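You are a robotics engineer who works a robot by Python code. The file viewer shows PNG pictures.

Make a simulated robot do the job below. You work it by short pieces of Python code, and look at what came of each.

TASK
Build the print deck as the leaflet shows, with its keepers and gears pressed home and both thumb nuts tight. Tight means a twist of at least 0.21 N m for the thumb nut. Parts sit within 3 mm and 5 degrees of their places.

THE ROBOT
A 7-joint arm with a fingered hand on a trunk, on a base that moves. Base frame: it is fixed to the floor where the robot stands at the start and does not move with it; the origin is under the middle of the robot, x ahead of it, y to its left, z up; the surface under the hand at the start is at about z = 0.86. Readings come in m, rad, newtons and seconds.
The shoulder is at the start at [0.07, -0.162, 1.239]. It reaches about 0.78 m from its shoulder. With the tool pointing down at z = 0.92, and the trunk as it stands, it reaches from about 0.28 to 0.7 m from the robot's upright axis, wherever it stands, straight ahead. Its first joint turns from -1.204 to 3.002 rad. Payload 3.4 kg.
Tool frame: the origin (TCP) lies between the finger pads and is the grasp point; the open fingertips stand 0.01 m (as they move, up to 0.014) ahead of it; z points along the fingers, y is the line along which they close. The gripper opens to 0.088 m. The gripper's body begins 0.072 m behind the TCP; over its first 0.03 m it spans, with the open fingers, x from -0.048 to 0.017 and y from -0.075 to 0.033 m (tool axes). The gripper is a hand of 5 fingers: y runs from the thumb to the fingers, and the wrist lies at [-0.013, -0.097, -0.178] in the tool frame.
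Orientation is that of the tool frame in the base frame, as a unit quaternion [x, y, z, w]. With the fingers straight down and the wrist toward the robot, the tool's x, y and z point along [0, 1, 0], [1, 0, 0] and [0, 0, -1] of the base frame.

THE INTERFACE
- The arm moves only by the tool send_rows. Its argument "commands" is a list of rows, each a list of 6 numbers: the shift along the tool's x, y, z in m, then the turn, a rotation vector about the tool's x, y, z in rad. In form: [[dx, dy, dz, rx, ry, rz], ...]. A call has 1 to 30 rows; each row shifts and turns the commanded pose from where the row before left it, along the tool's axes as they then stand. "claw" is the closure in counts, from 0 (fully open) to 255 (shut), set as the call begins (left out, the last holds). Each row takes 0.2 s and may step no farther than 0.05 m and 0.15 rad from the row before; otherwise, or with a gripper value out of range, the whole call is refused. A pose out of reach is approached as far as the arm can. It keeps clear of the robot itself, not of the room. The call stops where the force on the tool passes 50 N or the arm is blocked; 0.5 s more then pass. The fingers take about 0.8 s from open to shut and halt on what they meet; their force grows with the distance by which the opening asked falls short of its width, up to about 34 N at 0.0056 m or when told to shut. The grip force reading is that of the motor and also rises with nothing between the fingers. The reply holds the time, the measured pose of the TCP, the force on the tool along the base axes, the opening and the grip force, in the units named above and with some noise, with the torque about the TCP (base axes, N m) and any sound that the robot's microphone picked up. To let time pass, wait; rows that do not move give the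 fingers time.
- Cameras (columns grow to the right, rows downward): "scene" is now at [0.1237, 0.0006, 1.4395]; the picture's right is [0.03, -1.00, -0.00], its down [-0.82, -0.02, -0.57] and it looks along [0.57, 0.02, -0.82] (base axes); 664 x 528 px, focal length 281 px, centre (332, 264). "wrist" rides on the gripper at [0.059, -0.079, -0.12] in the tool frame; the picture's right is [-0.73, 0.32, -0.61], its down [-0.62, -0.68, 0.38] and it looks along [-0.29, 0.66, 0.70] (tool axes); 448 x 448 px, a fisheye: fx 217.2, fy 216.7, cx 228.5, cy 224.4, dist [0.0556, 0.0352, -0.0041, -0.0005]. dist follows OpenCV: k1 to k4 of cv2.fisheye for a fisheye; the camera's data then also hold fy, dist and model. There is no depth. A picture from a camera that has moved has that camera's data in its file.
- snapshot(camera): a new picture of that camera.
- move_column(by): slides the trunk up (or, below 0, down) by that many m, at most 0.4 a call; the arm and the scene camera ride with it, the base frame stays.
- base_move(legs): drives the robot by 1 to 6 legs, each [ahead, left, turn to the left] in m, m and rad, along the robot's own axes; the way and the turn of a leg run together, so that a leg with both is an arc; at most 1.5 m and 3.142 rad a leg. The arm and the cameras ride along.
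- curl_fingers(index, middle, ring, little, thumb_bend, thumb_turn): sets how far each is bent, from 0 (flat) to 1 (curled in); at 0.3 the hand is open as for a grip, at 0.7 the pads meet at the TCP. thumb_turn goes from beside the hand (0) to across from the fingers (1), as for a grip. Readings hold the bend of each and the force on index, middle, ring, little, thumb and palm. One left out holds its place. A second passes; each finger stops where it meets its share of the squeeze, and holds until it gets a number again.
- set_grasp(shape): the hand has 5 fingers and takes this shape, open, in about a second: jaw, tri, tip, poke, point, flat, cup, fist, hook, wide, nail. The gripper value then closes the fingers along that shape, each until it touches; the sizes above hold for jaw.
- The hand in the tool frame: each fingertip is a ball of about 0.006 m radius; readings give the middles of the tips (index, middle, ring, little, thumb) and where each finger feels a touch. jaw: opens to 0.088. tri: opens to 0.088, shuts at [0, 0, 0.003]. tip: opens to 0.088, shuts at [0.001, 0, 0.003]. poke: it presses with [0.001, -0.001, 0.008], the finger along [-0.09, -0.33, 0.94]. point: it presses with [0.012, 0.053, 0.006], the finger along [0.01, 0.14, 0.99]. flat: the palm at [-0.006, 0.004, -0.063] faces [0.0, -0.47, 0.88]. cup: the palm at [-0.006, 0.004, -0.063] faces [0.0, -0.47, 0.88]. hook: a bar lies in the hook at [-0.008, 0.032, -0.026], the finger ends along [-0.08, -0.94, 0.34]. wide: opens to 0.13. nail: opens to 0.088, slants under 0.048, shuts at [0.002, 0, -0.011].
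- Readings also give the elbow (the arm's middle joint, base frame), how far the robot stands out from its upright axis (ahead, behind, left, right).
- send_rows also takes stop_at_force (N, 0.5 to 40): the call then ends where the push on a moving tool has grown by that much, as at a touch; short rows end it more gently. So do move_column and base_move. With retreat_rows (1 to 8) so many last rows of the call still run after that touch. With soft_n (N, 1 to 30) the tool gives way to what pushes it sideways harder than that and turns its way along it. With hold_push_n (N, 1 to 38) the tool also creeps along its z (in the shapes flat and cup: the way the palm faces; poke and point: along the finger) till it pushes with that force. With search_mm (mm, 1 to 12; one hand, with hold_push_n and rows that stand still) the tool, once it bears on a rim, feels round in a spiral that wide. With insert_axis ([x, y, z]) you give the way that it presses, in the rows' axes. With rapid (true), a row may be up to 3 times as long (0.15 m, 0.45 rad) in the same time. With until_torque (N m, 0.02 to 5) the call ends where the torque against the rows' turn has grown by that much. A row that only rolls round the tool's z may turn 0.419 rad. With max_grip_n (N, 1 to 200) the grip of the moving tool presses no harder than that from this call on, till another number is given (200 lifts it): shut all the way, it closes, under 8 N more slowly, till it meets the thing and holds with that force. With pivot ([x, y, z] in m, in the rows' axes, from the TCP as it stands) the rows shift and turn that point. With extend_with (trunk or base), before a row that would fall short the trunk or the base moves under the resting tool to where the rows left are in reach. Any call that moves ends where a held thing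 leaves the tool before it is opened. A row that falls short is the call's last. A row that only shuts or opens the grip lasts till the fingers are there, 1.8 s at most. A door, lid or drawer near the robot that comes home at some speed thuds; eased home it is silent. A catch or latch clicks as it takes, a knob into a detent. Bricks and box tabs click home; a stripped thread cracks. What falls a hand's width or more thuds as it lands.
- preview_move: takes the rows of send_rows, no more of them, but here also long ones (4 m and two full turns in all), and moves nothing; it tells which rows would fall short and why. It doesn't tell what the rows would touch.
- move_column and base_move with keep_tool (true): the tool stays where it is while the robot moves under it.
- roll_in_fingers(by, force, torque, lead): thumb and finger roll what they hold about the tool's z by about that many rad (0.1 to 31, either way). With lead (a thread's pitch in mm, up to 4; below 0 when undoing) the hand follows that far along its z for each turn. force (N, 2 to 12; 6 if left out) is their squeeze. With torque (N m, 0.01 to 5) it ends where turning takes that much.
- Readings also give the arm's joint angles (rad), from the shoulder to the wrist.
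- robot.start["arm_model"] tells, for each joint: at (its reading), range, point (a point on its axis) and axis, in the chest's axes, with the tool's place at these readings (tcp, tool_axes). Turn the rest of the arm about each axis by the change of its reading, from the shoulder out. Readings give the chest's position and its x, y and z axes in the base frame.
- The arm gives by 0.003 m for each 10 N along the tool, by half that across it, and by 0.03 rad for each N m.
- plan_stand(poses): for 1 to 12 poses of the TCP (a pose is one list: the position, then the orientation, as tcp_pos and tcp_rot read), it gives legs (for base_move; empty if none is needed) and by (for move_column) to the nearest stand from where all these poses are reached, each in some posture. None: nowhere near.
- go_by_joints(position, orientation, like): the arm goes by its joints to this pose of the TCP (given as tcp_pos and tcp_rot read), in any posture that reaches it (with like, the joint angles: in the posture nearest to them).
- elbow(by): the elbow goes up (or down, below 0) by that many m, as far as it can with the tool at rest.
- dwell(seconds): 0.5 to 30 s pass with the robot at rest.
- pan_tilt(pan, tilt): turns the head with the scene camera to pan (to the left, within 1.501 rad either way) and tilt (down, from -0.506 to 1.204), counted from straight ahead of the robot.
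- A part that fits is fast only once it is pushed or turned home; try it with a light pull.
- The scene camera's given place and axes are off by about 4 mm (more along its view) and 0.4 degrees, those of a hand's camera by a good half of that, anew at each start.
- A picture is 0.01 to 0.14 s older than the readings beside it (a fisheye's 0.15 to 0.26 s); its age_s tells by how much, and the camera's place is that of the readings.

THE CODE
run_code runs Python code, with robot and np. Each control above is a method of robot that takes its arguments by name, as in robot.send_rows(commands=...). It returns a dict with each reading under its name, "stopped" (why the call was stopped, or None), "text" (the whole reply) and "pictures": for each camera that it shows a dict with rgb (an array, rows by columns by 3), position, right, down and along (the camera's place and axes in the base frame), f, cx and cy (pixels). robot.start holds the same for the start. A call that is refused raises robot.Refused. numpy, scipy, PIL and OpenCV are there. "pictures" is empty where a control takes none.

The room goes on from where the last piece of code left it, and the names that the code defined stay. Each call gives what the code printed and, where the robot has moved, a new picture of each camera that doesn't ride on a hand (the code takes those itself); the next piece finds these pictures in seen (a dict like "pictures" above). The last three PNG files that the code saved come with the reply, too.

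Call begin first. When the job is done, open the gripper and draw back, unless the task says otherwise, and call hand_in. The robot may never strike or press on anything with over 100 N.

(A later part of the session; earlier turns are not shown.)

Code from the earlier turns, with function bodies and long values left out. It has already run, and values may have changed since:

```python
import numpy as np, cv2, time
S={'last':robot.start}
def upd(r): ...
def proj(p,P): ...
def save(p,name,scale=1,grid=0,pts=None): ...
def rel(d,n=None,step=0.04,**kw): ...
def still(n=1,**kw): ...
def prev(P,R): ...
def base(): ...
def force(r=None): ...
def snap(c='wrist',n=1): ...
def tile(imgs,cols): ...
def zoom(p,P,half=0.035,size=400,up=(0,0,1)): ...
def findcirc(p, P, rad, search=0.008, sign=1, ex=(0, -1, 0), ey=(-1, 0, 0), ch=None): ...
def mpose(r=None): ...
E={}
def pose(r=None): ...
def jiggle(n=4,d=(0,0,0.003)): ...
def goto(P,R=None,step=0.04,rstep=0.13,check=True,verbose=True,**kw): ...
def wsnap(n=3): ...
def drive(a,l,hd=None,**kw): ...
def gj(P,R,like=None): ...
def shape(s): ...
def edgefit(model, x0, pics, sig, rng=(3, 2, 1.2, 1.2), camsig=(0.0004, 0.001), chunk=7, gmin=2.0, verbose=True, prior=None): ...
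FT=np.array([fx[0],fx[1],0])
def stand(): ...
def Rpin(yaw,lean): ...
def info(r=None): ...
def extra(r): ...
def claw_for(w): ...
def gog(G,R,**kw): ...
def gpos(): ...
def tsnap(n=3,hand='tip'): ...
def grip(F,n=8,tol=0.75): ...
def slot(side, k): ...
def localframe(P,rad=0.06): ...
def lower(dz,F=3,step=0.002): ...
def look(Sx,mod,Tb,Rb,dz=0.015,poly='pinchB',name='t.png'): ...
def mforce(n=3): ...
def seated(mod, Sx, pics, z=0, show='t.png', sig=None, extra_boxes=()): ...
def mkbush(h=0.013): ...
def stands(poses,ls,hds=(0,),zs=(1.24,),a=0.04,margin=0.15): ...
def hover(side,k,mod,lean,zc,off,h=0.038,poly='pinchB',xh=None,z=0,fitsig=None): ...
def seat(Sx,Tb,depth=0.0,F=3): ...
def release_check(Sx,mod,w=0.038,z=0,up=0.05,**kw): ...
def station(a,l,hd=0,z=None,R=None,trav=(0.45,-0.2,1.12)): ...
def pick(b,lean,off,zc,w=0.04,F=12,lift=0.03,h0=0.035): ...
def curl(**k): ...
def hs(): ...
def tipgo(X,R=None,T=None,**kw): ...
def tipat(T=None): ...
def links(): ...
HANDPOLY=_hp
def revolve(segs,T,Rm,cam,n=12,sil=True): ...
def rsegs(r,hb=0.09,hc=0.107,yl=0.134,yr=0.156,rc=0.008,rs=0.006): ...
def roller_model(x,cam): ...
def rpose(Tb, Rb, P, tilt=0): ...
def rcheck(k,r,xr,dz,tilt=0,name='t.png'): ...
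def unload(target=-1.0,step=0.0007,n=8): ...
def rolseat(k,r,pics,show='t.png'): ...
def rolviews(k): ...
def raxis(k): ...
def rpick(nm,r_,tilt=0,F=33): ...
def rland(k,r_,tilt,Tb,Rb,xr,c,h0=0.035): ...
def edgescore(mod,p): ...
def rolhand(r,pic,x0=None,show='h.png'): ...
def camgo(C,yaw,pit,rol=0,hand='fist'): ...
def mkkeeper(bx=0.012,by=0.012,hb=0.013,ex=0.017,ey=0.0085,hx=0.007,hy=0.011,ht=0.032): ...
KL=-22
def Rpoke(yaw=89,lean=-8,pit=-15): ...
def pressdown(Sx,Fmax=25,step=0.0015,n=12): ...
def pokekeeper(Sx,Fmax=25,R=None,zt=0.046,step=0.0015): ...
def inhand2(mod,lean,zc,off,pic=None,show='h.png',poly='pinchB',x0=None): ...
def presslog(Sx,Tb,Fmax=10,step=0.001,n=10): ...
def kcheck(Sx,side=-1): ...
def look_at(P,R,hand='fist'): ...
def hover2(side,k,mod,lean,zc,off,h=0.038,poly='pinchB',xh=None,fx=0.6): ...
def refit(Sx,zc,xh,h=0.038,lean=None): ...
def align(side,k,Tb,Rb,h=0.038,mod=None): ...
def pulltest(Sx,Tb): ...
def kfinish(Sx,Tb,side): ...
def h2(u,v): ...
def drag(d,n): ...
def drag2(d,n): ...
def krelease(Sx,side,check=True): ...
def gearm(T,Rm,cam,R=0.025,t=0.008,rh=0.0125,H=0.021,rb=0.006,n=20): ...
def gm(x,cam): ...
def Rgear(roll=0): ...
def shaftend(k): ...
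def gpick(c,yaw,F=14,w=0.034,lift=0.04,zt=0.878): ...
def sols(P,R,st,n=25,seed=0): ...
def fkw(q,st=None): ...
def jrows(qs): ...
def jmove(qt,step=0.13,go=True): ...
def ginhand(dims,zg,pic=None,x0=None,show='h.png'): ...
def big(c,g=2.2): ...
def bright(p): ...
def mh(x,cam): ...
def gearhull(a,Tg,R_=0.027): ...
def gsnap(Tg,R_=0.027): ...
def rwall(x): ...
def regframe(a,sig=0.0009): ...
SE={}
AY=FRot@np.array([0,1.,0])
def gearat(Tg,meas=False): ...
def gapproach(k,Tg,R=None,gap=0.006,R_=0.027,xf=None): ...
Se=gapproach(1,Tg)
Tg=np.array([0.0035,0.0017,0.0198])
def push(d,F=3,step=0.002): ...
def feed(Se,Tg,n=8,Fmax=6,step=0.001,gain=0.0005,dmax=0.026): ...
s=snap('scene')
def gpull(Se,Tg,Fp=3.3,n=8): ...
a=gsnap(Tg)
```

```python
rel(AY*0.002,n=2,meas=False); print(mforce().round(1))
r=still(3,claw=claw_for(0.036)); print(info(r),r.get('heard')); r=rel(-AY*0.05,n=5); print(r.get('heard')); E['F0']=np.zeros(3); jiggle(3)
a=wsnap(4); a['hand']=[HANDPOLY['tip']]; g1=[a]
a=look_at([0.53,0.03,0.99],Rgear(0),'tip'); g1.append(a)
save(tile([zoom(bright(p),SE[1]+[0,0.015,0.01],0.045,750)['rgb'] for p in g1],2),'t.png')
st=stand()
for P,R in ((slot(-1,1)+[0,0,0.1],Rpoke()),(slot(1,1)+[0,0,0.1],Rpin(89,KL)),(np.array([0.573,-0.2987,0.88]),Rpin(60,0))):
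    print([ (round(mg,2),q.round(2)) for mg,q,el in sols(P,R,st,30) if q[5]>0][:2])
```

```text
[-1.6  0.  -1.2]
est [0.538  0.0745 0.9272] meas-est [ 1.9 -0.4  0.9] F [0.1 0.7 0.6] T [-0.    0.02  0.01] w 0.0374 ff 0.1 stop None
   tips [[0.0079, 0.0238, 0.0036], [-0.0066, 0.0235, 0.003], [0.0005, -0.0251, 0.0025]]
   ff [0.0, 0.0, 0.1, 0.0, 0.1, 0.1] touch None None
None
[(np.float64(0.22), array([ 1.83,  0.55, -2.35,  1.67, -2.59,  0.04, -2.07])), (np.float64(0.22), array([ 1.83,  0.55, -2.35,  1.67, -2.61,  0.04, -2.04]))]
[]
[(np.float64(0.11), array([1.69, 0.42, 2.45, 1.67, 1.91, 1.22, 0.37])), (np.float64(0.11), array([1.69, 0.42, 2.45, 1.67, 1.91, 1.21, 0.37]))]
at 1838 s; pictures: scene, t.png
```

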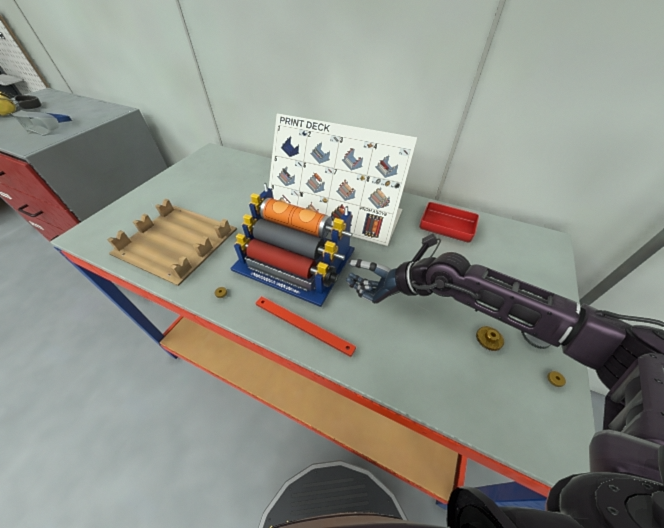

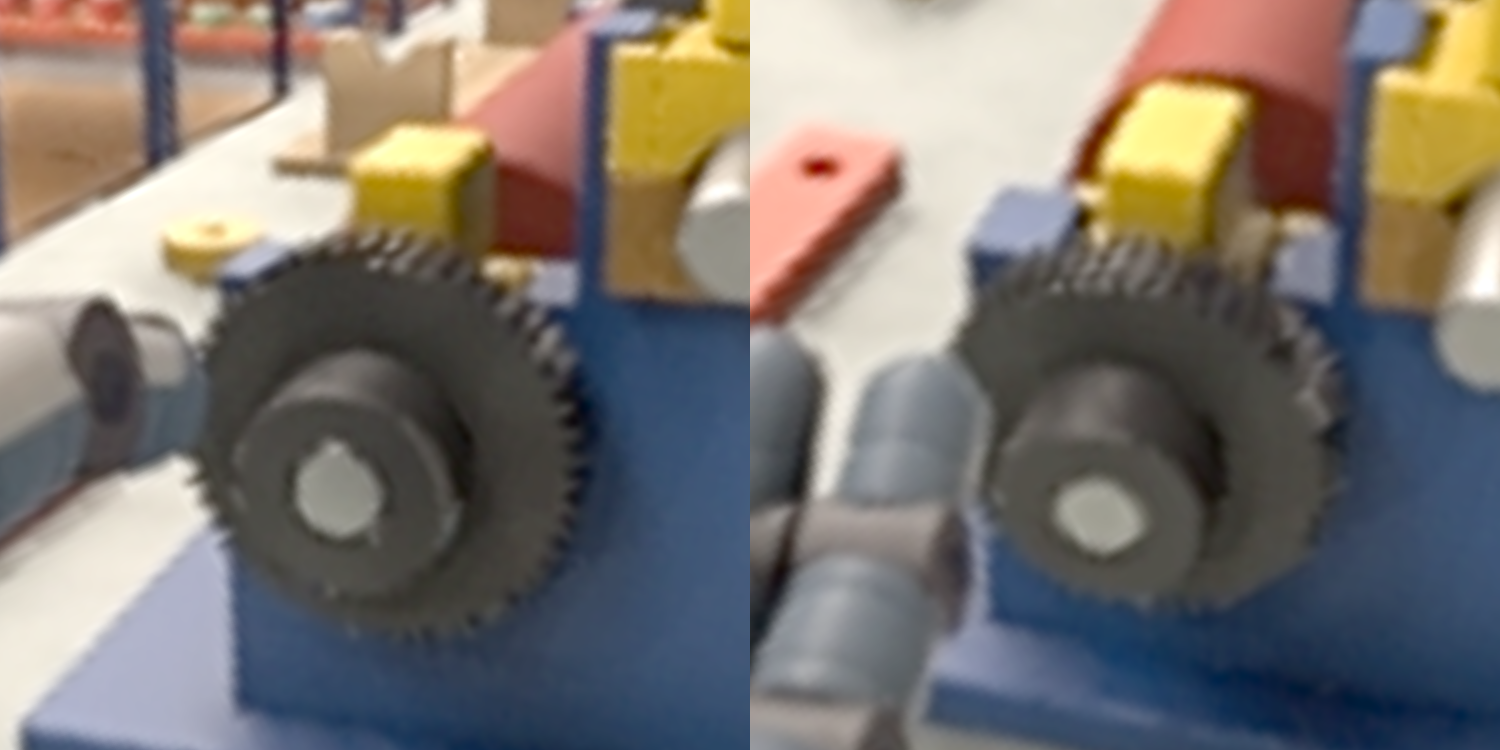

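```python
goto([0.55,-0.15,1.10],Rgear(0),verbose=False); links()
try:
    r=gj([0.58,-0.17,1.08],Rpin(60,0),like=[0.9,1.4,-1.2,2.0,1.2,-1.0,0.4])
except Exception as e: print(e)
links()
```

```text
elbow [ 0.359 -0.512  1.259] wrist [ 0.535 -0.327  1.199] q [0.632, 1.613, -0.867, 1.979, -0.813, 0.705, -1.112] chest z 1.255
gj est [ 0.5808 -0.1703  1.0797] meas-est [0. 0. 0.] F [ 1.   0.3 -0.1] T [-0.03 -0.    0.03] w 0.0374 ff 0.0 stop None [1.031, 1.408, -0.963, 2.004, 1.487, -1.026, 0.063]
elbow [ 0.399 -0.478  1.233] wrist [ 0.542 -0.259  1.258] q [1.031, 1.408, -0.963, 2.004, 1.487, -1.026, 0.063] chest z 1.256
at 1843 s; pictures: scene
```

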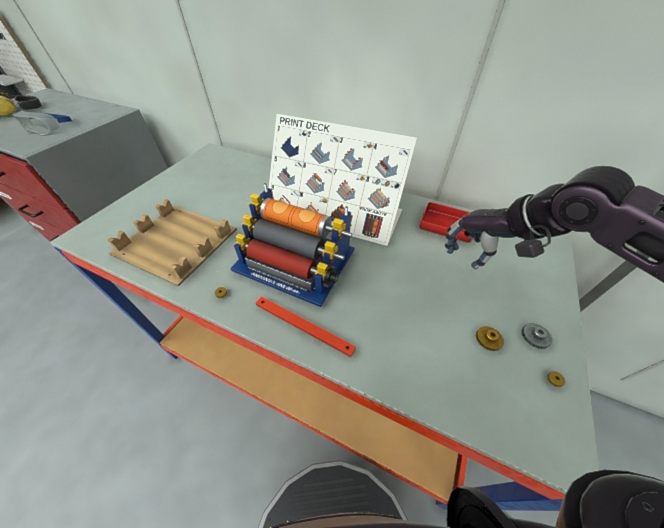

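```python
shape('poke'); still(3)
goto([0.52,0.06,1.04],Rpoke(89,-18,-15),verbose=False); links()
pokekeeper(slot(-1,1)+[-0.0005,0,0.0003],12,R=Rpoke(89,-18,-15),zt=0.047,step=0.002)
jiggle(2); a=tsnap(4,'fist'); save(zoom(bright(a),slot(-1,1)+[0,0,0.03],0.04,800),'t.png')
```

```text
elbow [ 0.463 -0.338  1.148] wrist [ 0.484 -0.078  1.184] q [1.023, 0.84, -1.114, 2.012, 0.951, -0.85, -0.016] chest z 1.254
touch [ 0.  -0.  54.6] [[0.0042, 0.0029, 0.0091], None, None, None, None] None
  meas tip z 54.6 F [-0.7 -0.7  4.3] [4.0, 0.1, 0.0, 0.0, 0.0, 0.0] [0.0022, 0.0001, 0.0024] None None
  meas tip z 53.8 F [ 0.9 -0.8  6.8] [7.1, 0.1, 0.0, 0.0, 0.0, 0.0] [0.0016, 0.0002, 0.0017] None None
  meas tip z 52.4 F [ 0.9 -2.2  9.8] [9.8, 0.1, 0.1, 0.1, 0.0, 0.1] [0.0017, 0.0, 0.0033] None None
  meas tip z 52.3 F [ 0.5 -2.5 12.6] [12.7, 0.1, 0.1, 0.0, 0.1, 0.0] [0.0017, 0.0, 0.0033] None None
None
at 1861 s; pictures: scene, t.png
```

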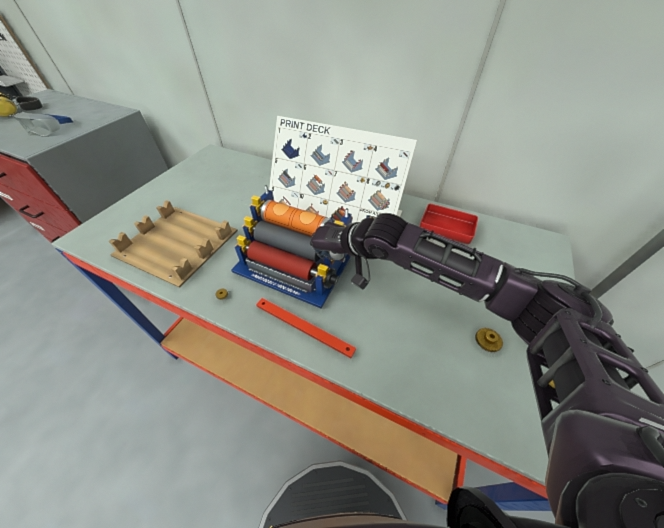

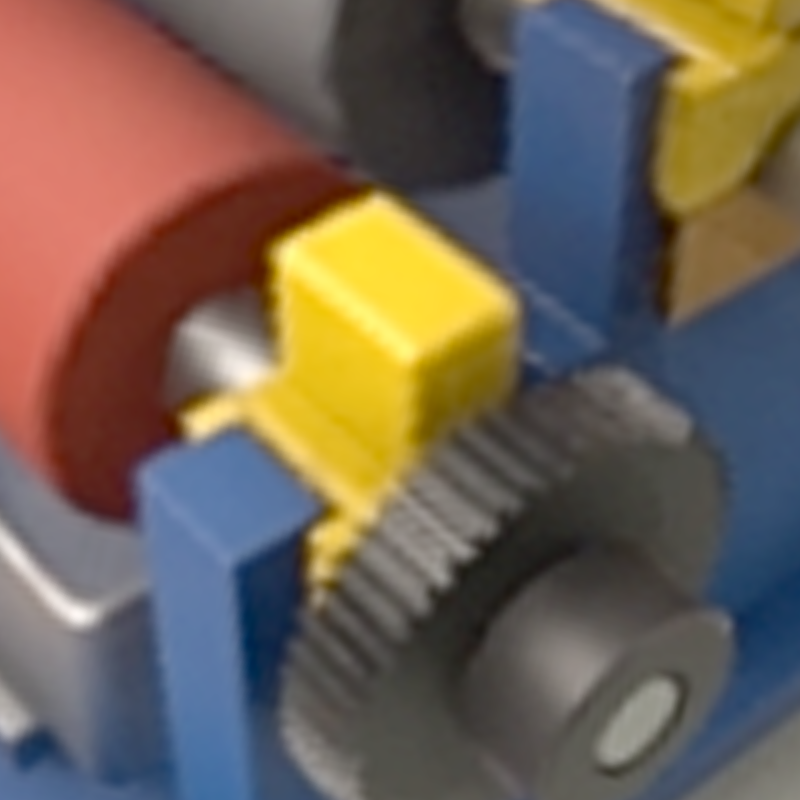

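```python
p,R=pose(); goto([0.52,0.10,1.10],Rpin(89,-28),verbose=False); shape('tip'); still(3,claw=claw_for(0.031))
drive(0.04,0.05,base()[2]); links()
def kpinch(side,k,lean=-28,zc=0.0235,yaw=89.4):
    Sx=slot(side,k); G=Sx+[0,0.0008,0.0155+zc]; R=Rpin(yaw,lean)
    gog(G+[0,0,0.05],R,verbose=False); gog(G+[0,0,0.022],R,verbose=False); jiggle(4); a=tsnap(4,'pinchB')
    xf,_,sd=edgefit(localframe(Sx+[0,0,0.015],0.06),np.zeros(3),[a],[0.0007]*3,rng=(2,1.2,1.2),camsig=None,verbose=False); print('frame shift',(xf*1000).round(2))
    save(zoom(bright(a),Sx+[0,0,0.03],0.04,800),'t0.png')
    gog(G+xf+[0,0,0.022],R,verbose=False); r=lower(0.022,2.5,step=0.003); print(info(r)[:120],r.get('touch'))
    if r['stopped'] and gpos()[2]-G[2]>0.004: raise RuntimeError('early contact')
    r=grip(9); print(info(r),extra(r))
    p,R=pose(); Tb=R.T@(Sx+xf+[0,0,0.0155]-p); return Sx+xf,Tb
Sx,Tb=kpinch(1,1); ok=pulltest(Sx,Tb); print('fast',ok)
a=tsnap(4); save(zoom(bright(a),Sx+[0,0,0.03],0.04,800),'t.png')
```

```text
drive None a,l,hd 0.0366 0.0549 25.15 est [0.5182 0.3009 1.0991] meas-est [0. 0. 0.] F [-0.   0.3  0. ] T [-0.01 -0.02 -0.02] w 0.0301 ff 0.0 stop None
elbow [ 0.485 -0.048  1.2  ] wrist [0.443 0.204 1.262] q [1.302, 0.592, -1.23, 1.96, 0.843, -1.288, 0.131] chest z 1.263
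frame shift [-0.36  0.75  0.11]
est [0.5442 0.3489 0.9517] meas-est [ 1.1 -0.2  1.7] F [ 0.5  1.  -0.6] T [-0.01  0.02 -0.03] w 0.0301 ff 0.1 stop None
 None
est [0.5443 0.3489 0.9519] meas-est [0.9 0.1 1.2] F [0.7 0.6 0.8] T [ 0.   -0.01 -0.03] w 0.0146 ff 9.2 stop None
   tips [[0.0004, 0.0129, 0.0045], [-0.0069, -0.0027, -0.0466], [-0.0005, -0.0162, 0.0021]]
   ff [9.4, 0.0, 0.0, 0.0, 8.8, 0.0] touch [[-0.0003, 0.0101, 0.0044], None, None, None, [0.0002, -0.0123, 0.0018]] mean force: [-0.09, 0.33, 0.29]
pull: meas z 17.0 [ 0.2  0.  -0. ] None
pull: meas z 17.2 [-0.1  0.6  0.2] None
pull: meas z 18.3 [-0.   0.1 -0.3] None
pull: meas z 20.1 [ 0.4  0.4 -0.2] None
pull: meas z 20.4 [0.1 0.2 0.1] None
pull: meas z 22.1 [ 0.2 -0.1 -0.6] None
[0.4 0.7 0.5]
fast False
at 1883 s; pictures: scene, t0.png, t.png
```

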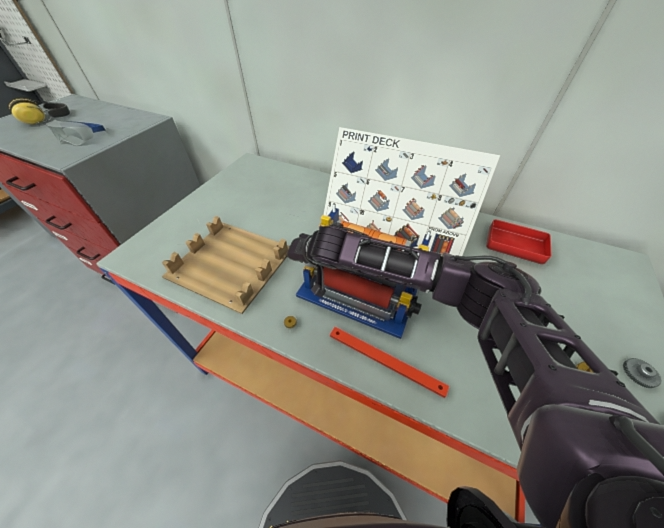

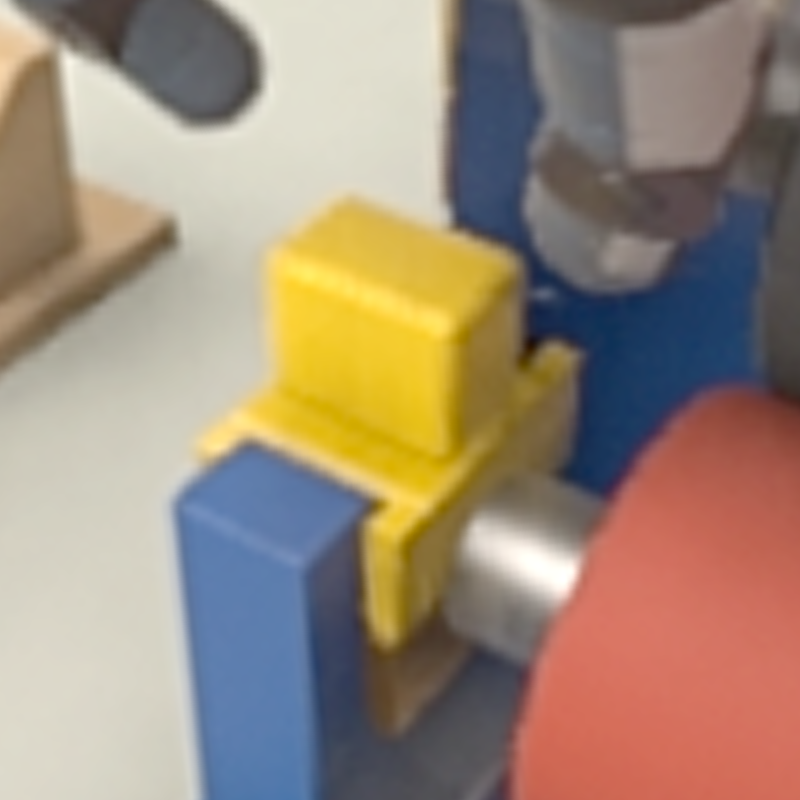

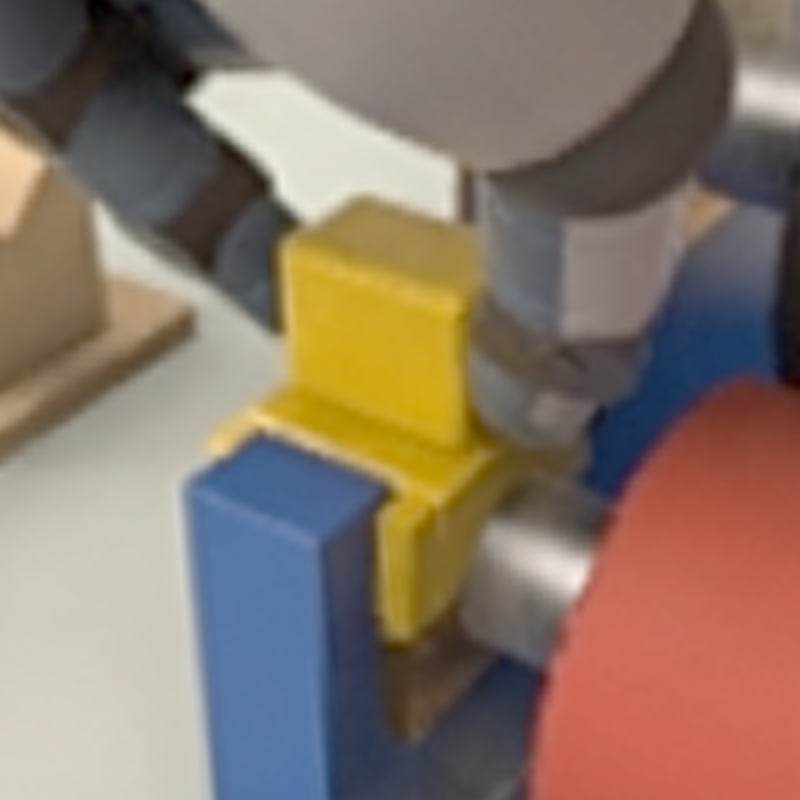

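```python
presslog(Sx,Tb,6,step=0.001)
ok=pulltest(Sx,Tb); print('fast',ok)
```

```text
meas z 15.1 F [0.8 0.9 2.5] None None
meas z 15.0 F [0.8 0.6 3.9] snap None
meas z 14.8 F [0.5 1.4 5.1] None None
meas z 15.3 F [1.1 0.4 7.2] None None
unloaded [1.  0.7 2. ]
pull: meas z 16.4 [0.6 0.1 0.4] None
pull: meas z 17.2 [ 1.7  0.9 -2.1] None
pull: meas z 17.3 [ 0.2  0.2 -4.7] None
[ 1.6  0.7 -0. ]
fast True
at 1894 s; pictures: scene
```

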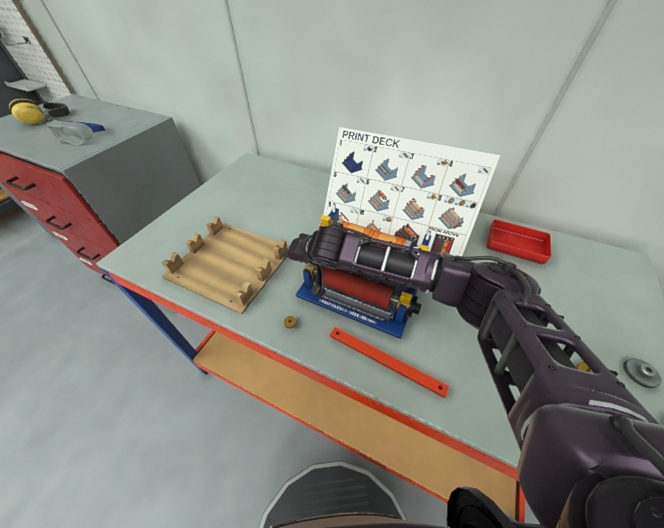

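```python
SOUNDS=[]
if '_upd0' not in globals(): _upd0=upd
def upd(r,*a,**k):
    if isinstance(r,dict) and r.get('heard'):
        SOUNDS.append((r.get('clock'),r['heard'])); print('   *** SOUND',r.get('clock'),r['heard'])
    return _upd0(r,*a,**k)
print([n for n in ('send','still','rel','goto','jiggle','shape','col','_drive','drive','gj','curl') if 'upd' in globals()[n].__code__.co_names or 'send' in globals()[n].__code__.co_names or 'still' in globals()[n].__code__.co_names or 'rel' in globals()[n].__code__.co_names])
def pulltest(Sx,Tb,Fp=2.3):
    for i in range(6):
        r=rel([0,0,0.0008],meas=False); f=mforce(); pm,Rm=mpose(S['last']); print('pull: meas z',round((pm+Rm@Tb-Sx)[2]*1000,1),f.round(1))
        if f[2]<-Fp: break
    rel([0,0,-0.0008*(i+1)],n=3,meas=False); return f[2]<-Fp
def krel(side):
    r=still(3,claw=claw_for(0.029)); print('open',force(r).round(1),r.get('touch'))
    r=rel([0,0,0.055],n=6); r=still(1,claw=claw_for(0.031))
rel([0.0005,0,0],meas=False); krel(1)
for k in (2,3):
    rel([0,0,0.03])
    Sx,Tb=kpinch(1,k); print('left',k,'fast',pulltest(Sx,Tb)); krel(1)
links()
```

```text
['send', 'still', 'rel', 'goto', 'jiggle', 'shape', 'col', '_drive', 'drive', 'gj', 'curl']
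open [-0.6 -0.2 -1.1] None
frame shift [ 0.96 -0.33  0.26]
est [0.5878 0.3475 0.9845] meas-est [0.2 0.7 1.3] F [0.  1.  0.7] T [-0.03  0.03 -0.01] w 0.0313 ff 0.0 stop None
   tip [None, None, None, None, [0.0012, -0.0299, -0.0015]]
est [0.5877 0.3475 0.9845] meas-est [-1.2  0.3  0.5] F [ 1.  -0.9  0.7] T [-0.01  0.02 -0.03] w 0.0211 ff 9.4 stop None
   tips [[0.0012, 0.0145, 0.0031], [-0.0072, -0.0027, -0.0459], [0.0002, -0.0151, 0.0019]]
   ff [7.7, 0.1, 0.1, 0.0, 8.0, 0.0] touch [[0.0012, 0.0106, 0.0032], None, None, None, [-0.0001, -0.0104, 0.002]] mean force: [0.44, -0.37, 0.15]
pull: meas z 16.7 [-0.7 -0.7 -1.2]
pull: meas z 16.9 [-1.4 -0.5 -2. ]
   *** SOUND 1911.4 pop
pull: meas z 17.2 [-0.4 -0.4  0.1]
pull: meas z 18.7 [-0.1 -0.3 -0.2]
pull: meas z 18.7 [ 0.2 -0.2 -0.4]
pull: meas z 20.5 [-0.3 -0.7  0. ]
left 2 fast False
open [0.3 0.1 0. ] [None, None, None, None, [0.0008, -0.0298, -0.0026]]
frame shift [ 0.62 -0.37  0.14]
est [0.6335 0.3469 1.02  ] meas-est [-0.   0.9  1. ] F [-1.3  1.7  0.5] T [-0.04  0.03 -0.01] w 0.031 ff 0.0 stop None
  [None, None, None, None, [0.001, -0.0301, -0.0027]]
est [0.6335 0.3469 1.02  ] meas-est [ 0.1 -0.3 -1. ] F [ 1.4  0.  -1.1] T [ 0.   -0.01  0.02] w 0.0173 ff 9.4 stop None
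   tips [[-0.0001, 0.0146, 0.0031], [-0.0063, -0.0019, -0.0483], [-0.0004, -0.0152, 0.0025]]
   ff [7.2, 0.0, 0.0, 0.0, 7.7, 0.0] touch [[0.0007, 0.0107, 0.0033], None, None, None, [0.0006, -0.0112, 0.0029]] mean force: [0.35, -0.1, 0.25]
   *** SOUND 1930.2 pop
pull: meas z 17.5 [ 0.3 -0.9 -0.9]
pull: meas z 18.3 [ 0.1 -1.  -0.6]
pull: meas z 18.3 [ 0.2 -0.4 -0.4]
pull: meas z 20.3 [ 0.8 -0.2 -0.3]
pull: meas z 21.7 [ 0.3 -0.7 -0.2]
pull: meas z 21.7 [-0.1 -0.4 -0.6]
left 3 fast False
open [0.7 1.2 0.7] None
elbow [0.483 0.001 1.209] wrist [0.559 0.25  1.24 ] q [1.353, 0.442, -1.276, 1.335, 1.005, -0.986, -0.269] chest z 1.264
at 1942 s; pictures: scene, t0.png
```

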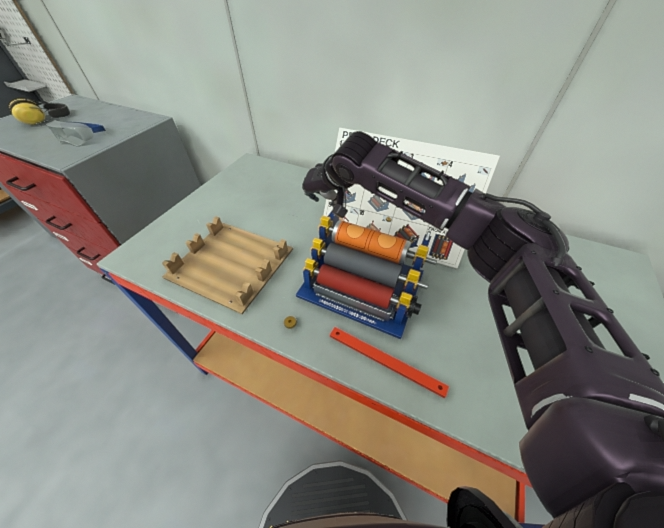

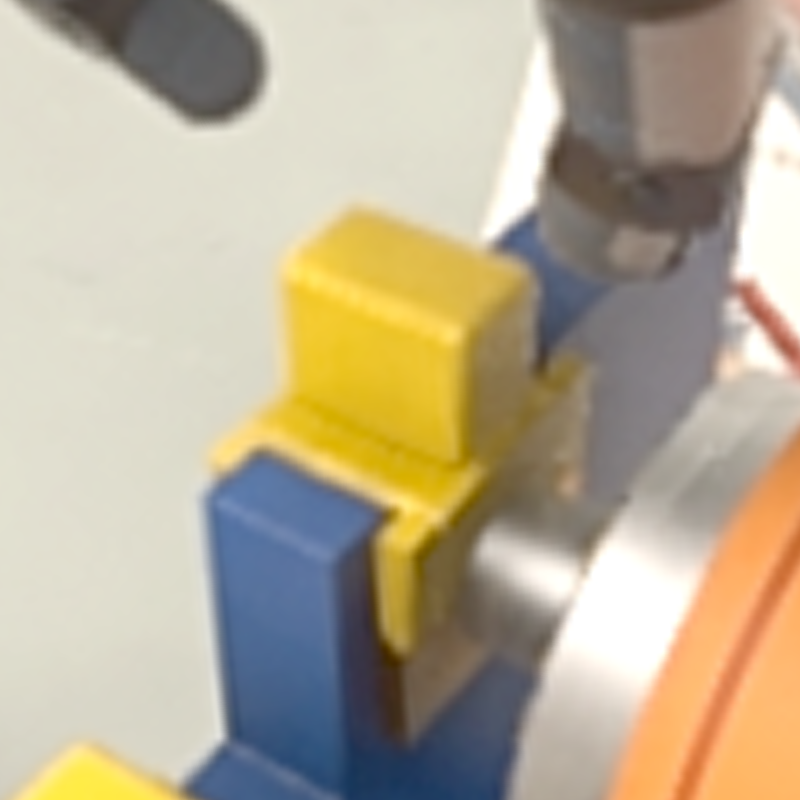

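```python
rel([0,0,0.01]); shape('poke'); still(4)
for k in (3,2):
    print('left',k); pokekeeper(slot(1,k)+[0.0006,0,0.0003],6,R=Rpoke(89,-15,-15),zt=0.047,step=0.0012)
print(SOUNDS)
```

```text
left 3
   *** SOUND 1950.4 snap
touch [ 0.   0.  55.1] [[0.0043, 0.0022, 0.0083], None, None, None, None] snap
  meas tip z 55.1 F [-0.4 -0.5  3.2] [2.7, 0.0, 0.1, 0.0, 0.0, 0.0] [0.0017, -0.0004, 0.002] None None
  meas tip z 54.5 F [ 0.5 -0.9  5.1] [4.8, 0.0, 0.0, 0.0, 0.0, 0.0] [0.0014, 0.0013, 0.0027] None None
  meas tip z 53.7 F [ 1.2 -0.2  6.7] [6.8, 0.0, 0.0, 0.1, 0.0, 0.0] [0.003, 0.0002, 0.0029] None None
None
left 2
   *** SOUND 1960.7 snap
touch [ 0.  0. 54.] [[0.0048, 0.0047, 0.0107], None, None, None, None] snap
  meas tip z 53.5 F [ 0.2 -0.4  3.4] [3.6, 0.0, 0.1, 0.1, 0.0, 0.1] [0.0019, -0.0002, 0.0031] None None
  meas tip z 54.2 F [0.5 0.1 4.5] [4.8, 0.0, 0.0, 0.1, 0.0, 0.1] [0.0014, -0.0002, 0.0023] None None
  meas tip z 56.1 F [0.8 2.8 6.3] [6.1, 0.1, 0.0, 0.1, 0.0, 0.1] [0.0027, -0.0072, -0.0021] None None
None
[(1911.4, 'pop'), (1930.2, 'pop'), (1950.4, 'snap'), (1960.7, 'snap')]
at 1967 s; pictures: scene
```

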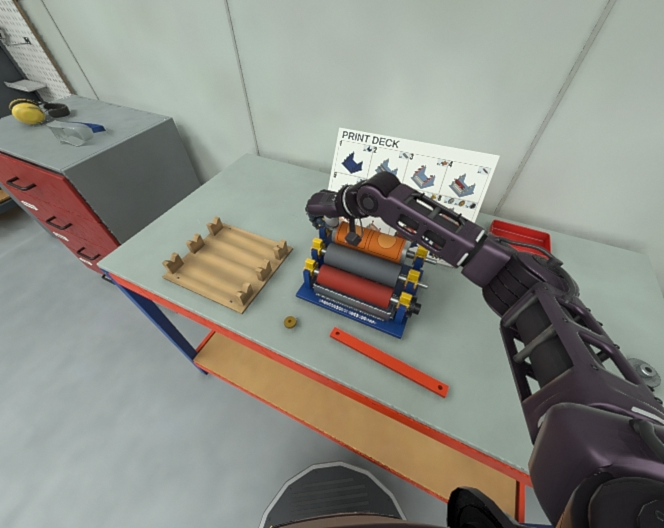

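```python
p,R=pose(); goto([p[0],p[1],1.09],verbose=False); goto([0.60,0.10,1.09],Rpin(89,-28),verbose=False); shape('tip'); still(3,claw=claw_for(0.030))
def kverify(side,k):
    n0=len(SOUNDS); Sx,Tb=kpinch(side,k); state=None
    for i in range(8):
        if len(SOUNDS)>n0: state='was fast, popped'; break
        r=rel([0,0,0.0005],meas=False); f=mforce(); print('  pull',f.round(1))
        if len(SOUNDS)==n0 and f[2]<-1.7: state='fast'; break
    else: state='loose'
    if len(SOUNDS)>n0: state='was fast, popped'
    print(side,k,state); rel([0,0,-0.0005*(i+1)],n=2,meas=False)
    if state!='fast':
        n0=len(SOUNDS)
        for j in range(6):
            rel([0,0,-0.0007],meas=False); f=mforce(); print('  press',f.round(1))
            if len(SOUNDS)>n0: break
        rel([0,0,0.0005*j],n=2,meas=False)
    r=still(3,claw=claw_for(0.027)); print('open',force(r).round(1),r.get('touch'))
    r=rel([0,0,0.055],n=6); still(1,claw=claw_for(0.030))
kverify(-1,3); kverify(-1,2); print(SOUNDS)
```

```text
frame shift [-0.79 -0.72 -0.51]
est [0.6296 0.1071 1.0203] meas-est [-0.2 -0.4  0. ] F [-0.7 -1.   0.7] T [0.02 0.02 0.03] w 0.0274 ff 0.1 stop stopped  [[0.0002, 0.0293, -0.0107], None, None, None, None]
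est [0.6298 0.1072 1.0202] meas-est [ 0.6  0.3 -0.2] F [1.1 1.5 1.1] T [ 0.06 -0.   -0.03] w 0.0144 ff 9.0 stop None
   tips [[0.0006, 0.0133, 0.0044], [-0.0082, -0.0028, -0.0463], [0.0009, -0.0156, 0.0025]]
   ff [9.9, 0.0, 0.0, 0.1, 7.8, 0.1] touch [[0.0005, 0.0104, 0.0042], None, None, None, [0.0006, -0.012, 0.002]] mean force: [0.53, 0.91, 0.14]
  pull [ 1.2  2.  -0.2]
  pull [ 2.   2.3 -0.1]
  pull [ 1.2  1.5 -0.6]
  pull [ 1.8  1.5 -0.8]
   *** SOUND 1987.4 pop
  pull [ 0.7  1.3 -0.6]
-1 3 was fast, popped
  press [1.5 2.2 1.4]
  press [1.8 1.9 1.1]
  press [2.1 2.8 2.5]
  press [1.7 3.3 1.9]
  press [0.9 3.  3. ]
  press [2.1 2.1 4.5]
open [-0.5 -1.4  1.7] [[0.0011, 0.0302, -0.0079], None, None, None, None]
frame shift [ 0.42 -0.51 -0.25]
est [0.5847 0.1078 0.984 ] meas-est [-0.1  0.4  1.3] F [ 0.1 -0.5  1.2] T [ 0.   -0.01 -0.03] w 0.0289 ff 0.1 stop None
 [[0.0017, 0.0304, -0.0028], None, None, None, None]
est [0.5847 0.1079 0.9841] meas-est [0.1 0.7 0.7] F [ 0.8  0.5 -0.4] T [ 0.01 -0.01  0.  ] w 0.0189 ff 8.9 stop None
   tips [[-0.0007, 0.0143, 0.0022], [-0.007, -0.0031, -0.0464], [0.0, -0.0162, 0.0023]]
   ff [8.3, 0.0, 0.0, 0.0, 8.2, 0.0] touch [[-0.0004, 0.0109, 0.0033], None, None, None, [0.0004, -0.0114, 0.0016]] mean force: [0.34, 0.32, 0.23]
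  pull [0.1 0.1 0.2]
  pull [-0.1  0.3 -2.3]
-1 2 fast
open [-0.6  0.2  0.5] None
[(1911.4, 'pop'), (1930.2, 'pop'), (1950.4, 'snap'), (1960.7, 'snap'), (1987.4, 'pop')]
at 2016 s; pictures: scene, t0.png
```

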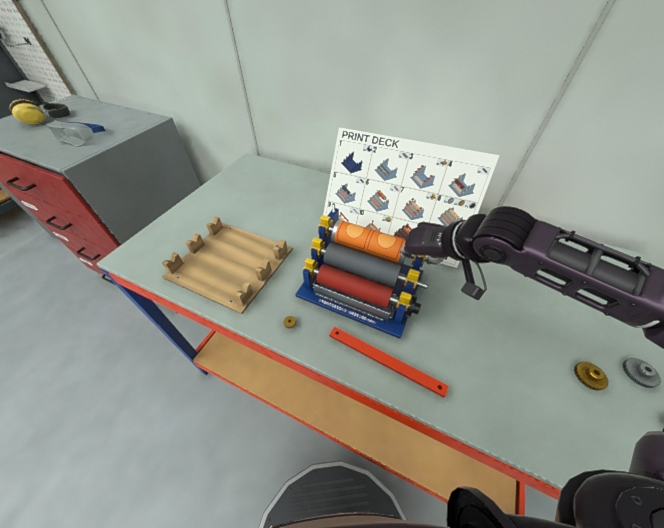

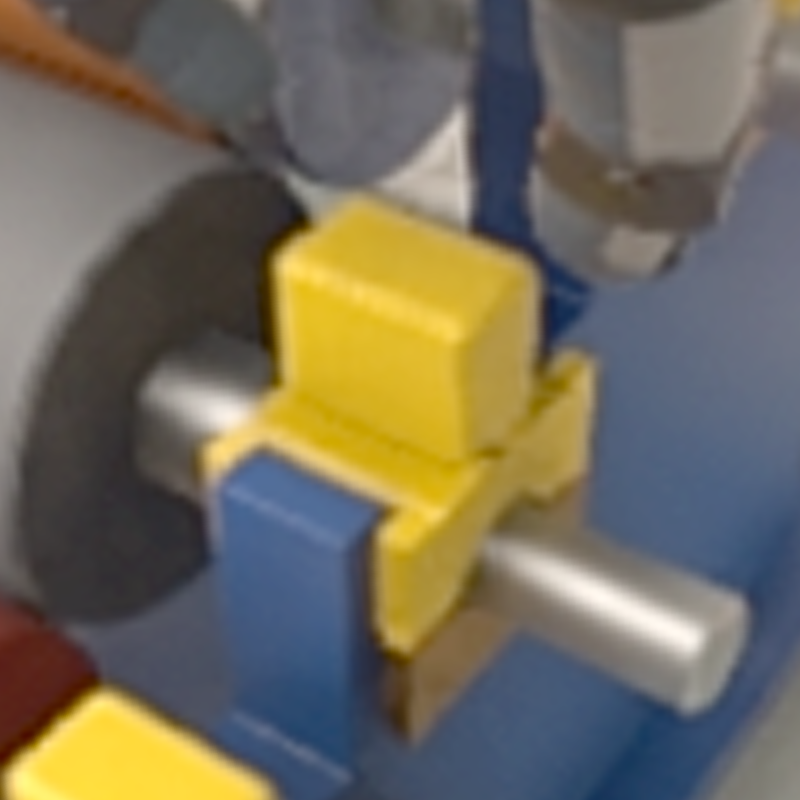

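```python
rel([0,0,0.03]); shape('poke'); still(4)
pokekeeper(slot(-1,3)+[-0.0005,0,0.0],12,R=Rpoke(89,-12,-15),zt=0.047,step=0.0015); print(SOUNDS)
```

```text
*** SOUND 2024.5 snap
touch [ 0.   0.  54.5] [[0.0042, 0.0039, 0.0093], None, None, None, None] snap
  meas tip z 53.8 F [ 0.3 -0.3  3.1] [2.9, 0.0, 0.0, 0.1, 0.0, 0.1] [0.0015, 0.0002, 0.0034] None None
  meas tip z 53.9 F [0.4 0.5 6.5] [5.9, 0.1, 0.1, 0.0, 0.1, 0.0] [0.0015, 0.0002, 0.0034] None None
  meas tip z 56.1 F [1.  0.4 7.9] [7.3, 0.0, 0.0, 0.0, 0.0, 0.0] [0.0015, 0.0004, 0.0016] None None
  meas tip z 54.4 F [1.7 0.  9.5] [9.7, 0.0, 0.1, 0.0, 0.0, 0.0] [0.0015, 0.0004, 0.0016] None None
  meas tip z 53.9 F [ 0.6 -3.  12.7] [13.3, 0.0, 0.0, 0.1, 0.0, 0.0] [0.0023, 0.0021, 0.0027] None None
None
[(1911.4, 'pop'), (1930.2, 'pop'), (1950.4, 'snap'), (1960.7, 'snap'), (1987.4, 'pop'), (2024.5, 'snap')]
at 2033 s; pictures: scene
```

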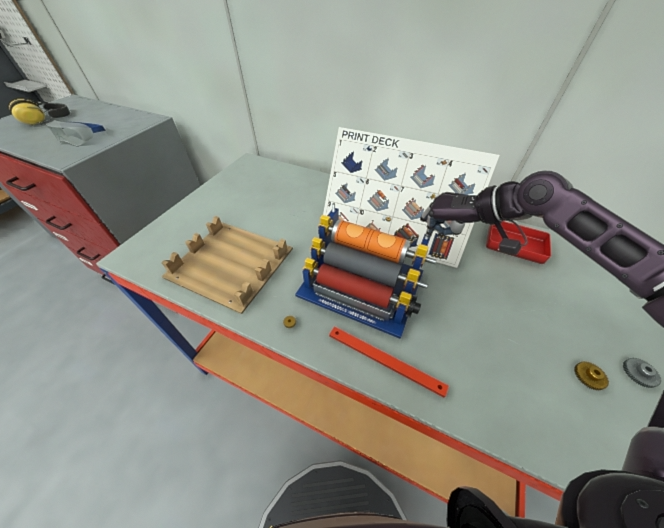

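```python
p,R=pose(); goto([p[0],p[1],1.09],verbose=False); goto([0.56,0.05,1.10],Rpin(45,0),verbose=False); shape('tri'); still(3,claw=claw_for(0.036))
drive(0.04,-0.15,base()[2]); links()
goto([0.56,-0.12,0.99],Rpin(10,0),verbose=False); links()
try:
    goto([0.55,-0.05,0.96],Rgear(10),verbose=False); links()
    print(prev(SE[1]+[0,0.005,0],Rgear(10))); print(prev(SE[3]+[0,0.005,0],Rgear(10)))
except Exception as e: print(e)
```

```text
drive None a,l,hd 0.0413 -0.1554 25.38 est [ 0.5649 -0.1538  1.1002] meas-est [0. 0. 0.] F [-0.1  0.5  0.3] T [0.01 0.01 0.01] w 0.0352 ff 0.1 stop None
elbow [ 0.409 -0.472  1.238] wrist [ 0.502 -0.23   1.279] q [1.108, 1.37, -0.986, 2.175, 1.229, -1.176, 0.572] chest z 1.262
elbow [ 0.45  -0.409  1.199] wrist [ 0.465 -0.149  1.168] q [1.152, 1.11, -1.435, 2.189, 0.632, -1.424, 1.517] chest z 1.262
elbow [ 0.412 -0.444  1.16 ] wrist [ 0.517 -0.227  1.054] q [0.709, 1.178, -1.243, 1.84, 1.672, -0.314, 2.285] chest z 1.262
every row is in reach
fingertips at the last pose, as now bent (base frame): [[0.558, 0.027, 0.902], [0.544, 0.03, 0.899], [0.52, -0.018, 0.926], [0.51, -0.023, 0.924], [0.542, 0.029, 0.949]]
every row is in reach
fingertips at the last pose, as now bent (base frame): [[0.645, 0.018, 0.971], [0.631, 0.02, 0.968], [0.607, -0.028, 0.996], [0.597, -0.032, 0.994], [0.629, 0.019, 1.018]]
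at 2046 s; pictures: scene
```

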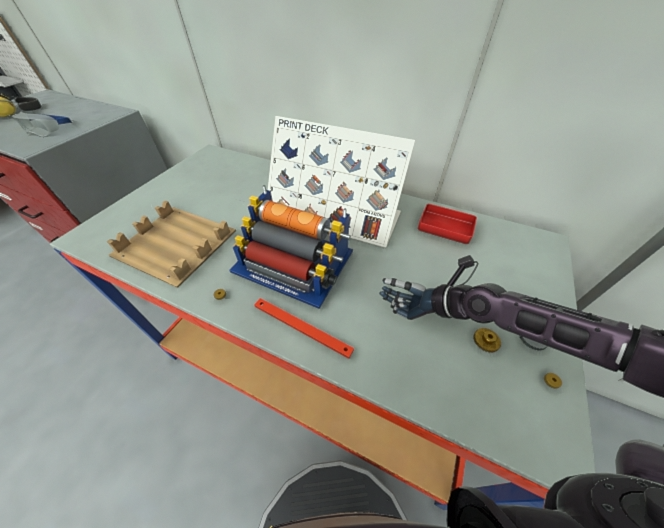

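```python
R=Rgear(0); Tg=np.array([0.0012,0.001,0.0198]); DH=0.022
goto(SE[1]-AY*0.03-R@Tg,R,verbose=False); goto(SE[1]-AY*0.004-R@Tg,R,verbose=False,stop_at_force=2); jiggle(5); links()
a=wsnap(4); a['hand']=[HANDPOLY['tip'],cv2.convexHull(proj(a,np.array([SE[1]+[0.028*np.cos(t),y,0.028*np.sin(t)] for t in np.linspace(0,6.28,16) for y in (0.01,0.023)])).astype(np.float32))[:,0]]
xf=regframe(a); xf[1]*=0.5
c=findcirc(a,SE[1]+xf,0.0055,search=0.003,sign=-1,ex=(1,0,0),ey=(0,0,-1)); print('shaft end seen at',((c[0]-SE[1])*1000).round(2),c[1:])
Se=SE[1]+xf
goto(Se-AY*0.004-R@Tg,R,verbose=False)
r=push(DH+0.004-0.0005,2,step=0.003); print(info(r),r.get('touch'),((gearat(Tg)-Se)*1000).round(1))
def nullside(n=4,tol=0.6,bias=0.0):
    for i in range(n):
        f=mforce(4); lat=np.array([f[0],0,f[2]-bias]); print('  side',f.round(1))
        if np.linalg.norm(lat)<tol: break
        rel(np.clip(lat*0.0004,-0.0008,0.0008),meas=False)
r=grip(6); print(info(r),extra(r)); nullside()
r=grip(14); print(info(r),extra(r)); nullside()
```

```text
elbow [ 0.44  -0.36   1.116] wrist [ 0.526 -0.13   1.023] q [0.81, 0.862, -1.321, 1.623, 1.574, -0.4, 2.508] chest z 1.263
 frame shift [-0.9  -0.59  1.47] [0.12 0.29 0.11]
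shaft end seen at [-0.29 -0.3   1.65] (np.float64(0.005152784126196816), np.float64(5.769579360158569))
est [0.5405 0.0736 0.9257] meas-est [ 1.2 -0.1 -0.2] F [0.2 0.  0.1] T [ 0.   -0.02  0.01] w 0.0352 ff 0.1 stop None
   tips [[0.0077, 0.0243, 0.0026], [-0.0075, 0.0233, 0.0035], [0.0006, -0.0248, 0.0033]]
   ff [0.0, 0.0, 0.0, 0.1, 0.1, 0.1] touch None None [ 0.4 21.6 -0.1]
est [0.5405 0.0736 0.9258] meas-est [-0.   0.4  0.7] F [-0.4  0.5  0.3] T [-0.01 -0.03  0.  ] w 0.0203 ff 5.6 stop None
   tips [[0.0079, 0.0161, 0.0023], [-0.007, 0.0142, 0.0044], [-0.0006, -0.0167, 0.0016]]
   ff [1.3, 3.3, 0.1, 0.1, 4.8, 0.0] touch [[0.0064, 0.0126, 0.0023], [-0.005, 0.0105, 0.0039], None, None, [0.0013, -0.0128, 0.0022]] mean force: [-0.27, 0.11, 0.16]
  side [-0.6  0.3  0.4]
  side [-0.2  0.3  0.5]
est [0.5403 0.0736 0.926 ] meas-est [ 0.3 -0.1  0.5] F [-1.3 -0.3 -0.4] T [-0.03 -0.    0.01] w 0.0168 ff 9.9 stop None
   tips [[0.0076, 0.0159, 0.0029], [-0.0068, 0.0126, 0.0043], [0.0003, -0.0168, 0.0036]]
   ff [3.9, 5.4, 0.0, 0.1, 8.9, 0.0] touch [[0.007, 0.0118, 0.0023], [-0.0051, 0.0102, 0.0046], None, None, [0.0005, -0.0134, 0.0029]] mean force: [-0.98, -0.46, -0.18]
  side [-0.8 -0.2  0. ]
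  side [ 0.6 -1.3 -0.1]
at 2066 s; pictures: scene
```

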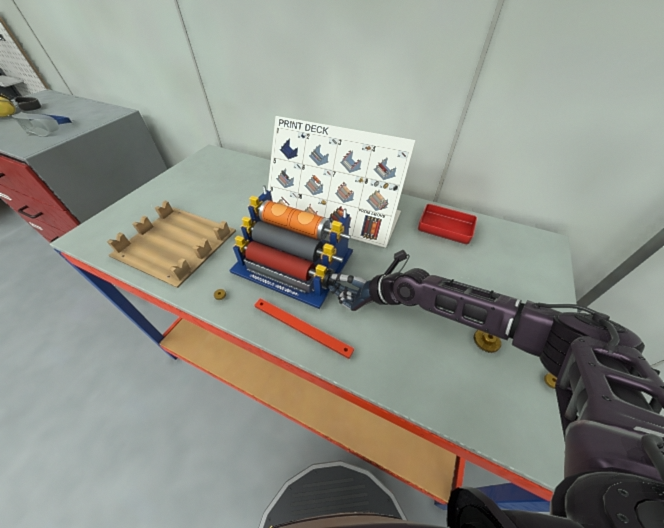

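```python
n0=len(SOUNDS)
for i in range(14):
    f=mforce(3); print('cmd',((gearat(Tg)-Se)*1000).round(1),'meas y',round((gearat(Tg,True)-Se)[1]*1000,1),f.round(1),S['last']['finger_force'],S['last'].get('touch') and S['last']['touch'][4])
    if len(SOUNDS)>n0 or f[1]>8: break
    lat=np.array([f[0],0,f[2]]); lat=np.clip(np.where(np.abs(lat)>0.5,lat,0)*0.0003,-0.0005,0.0005)
    rel(lat-AY*0.0007,meas=False)
a=gsnap(Tg); save(zoom(bright(a),Se,0.04,800),'t.png')
```

```text
cmd [-0.1 21.7  0.2] meas y 21.2 [ 0.6 -0.9 -0.1] 9.6 [0.0008, -0.0125, 0.0037]
cmd [ 0.1 21.   0.2] meas y 21.5 [ 1.1 -0.3  0.3] 9.4 [0.0002, -0.0114, 0.0031]
cmd [ 0.4 20.3  0.2] meas y 21.5 [-0.9  2.3  0.1] 14.2 [0.0002, -0.0124, 0.002]
cmd [ 0.1 19.6  0.2] meas y 20.6 [-0.3  3.4 -0.1] 13.9 [0.0003, -0.0117, 0.0013]
cmd [ 0.1 18.9  0.2] meas y 20.4 [ 0.3  4.3 -0.2] 14.0 [0.0004, -0.0125, 0.0016]
cmd [ 0.1 18.2  0.2] meas y 18.9 [-0.6  5.5 -0. ] 13.5 [0.0002, -0.0112, 0.002]
cmd [-0.1 17.5  0.2] meas y 18.6 [0.6 6.9 0.1] 14.1 [-0.0008, -0.0121, 0.0042]
cmd [ 0.1 16.8  0.2] meas y 18.6 [0.7 6.8 0.2] 13.8 [0.0015, -0.0123, 0.0028]
   *** SOUND 2075.5 pop
cmd [ 0.3 16.1  0.2] meas y 18.0 [ 0.7  7.6 -0.2] 13.8 [0.0001, -0.0118, 0.003]
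at 2076 s; pictures: scene, t.png
```

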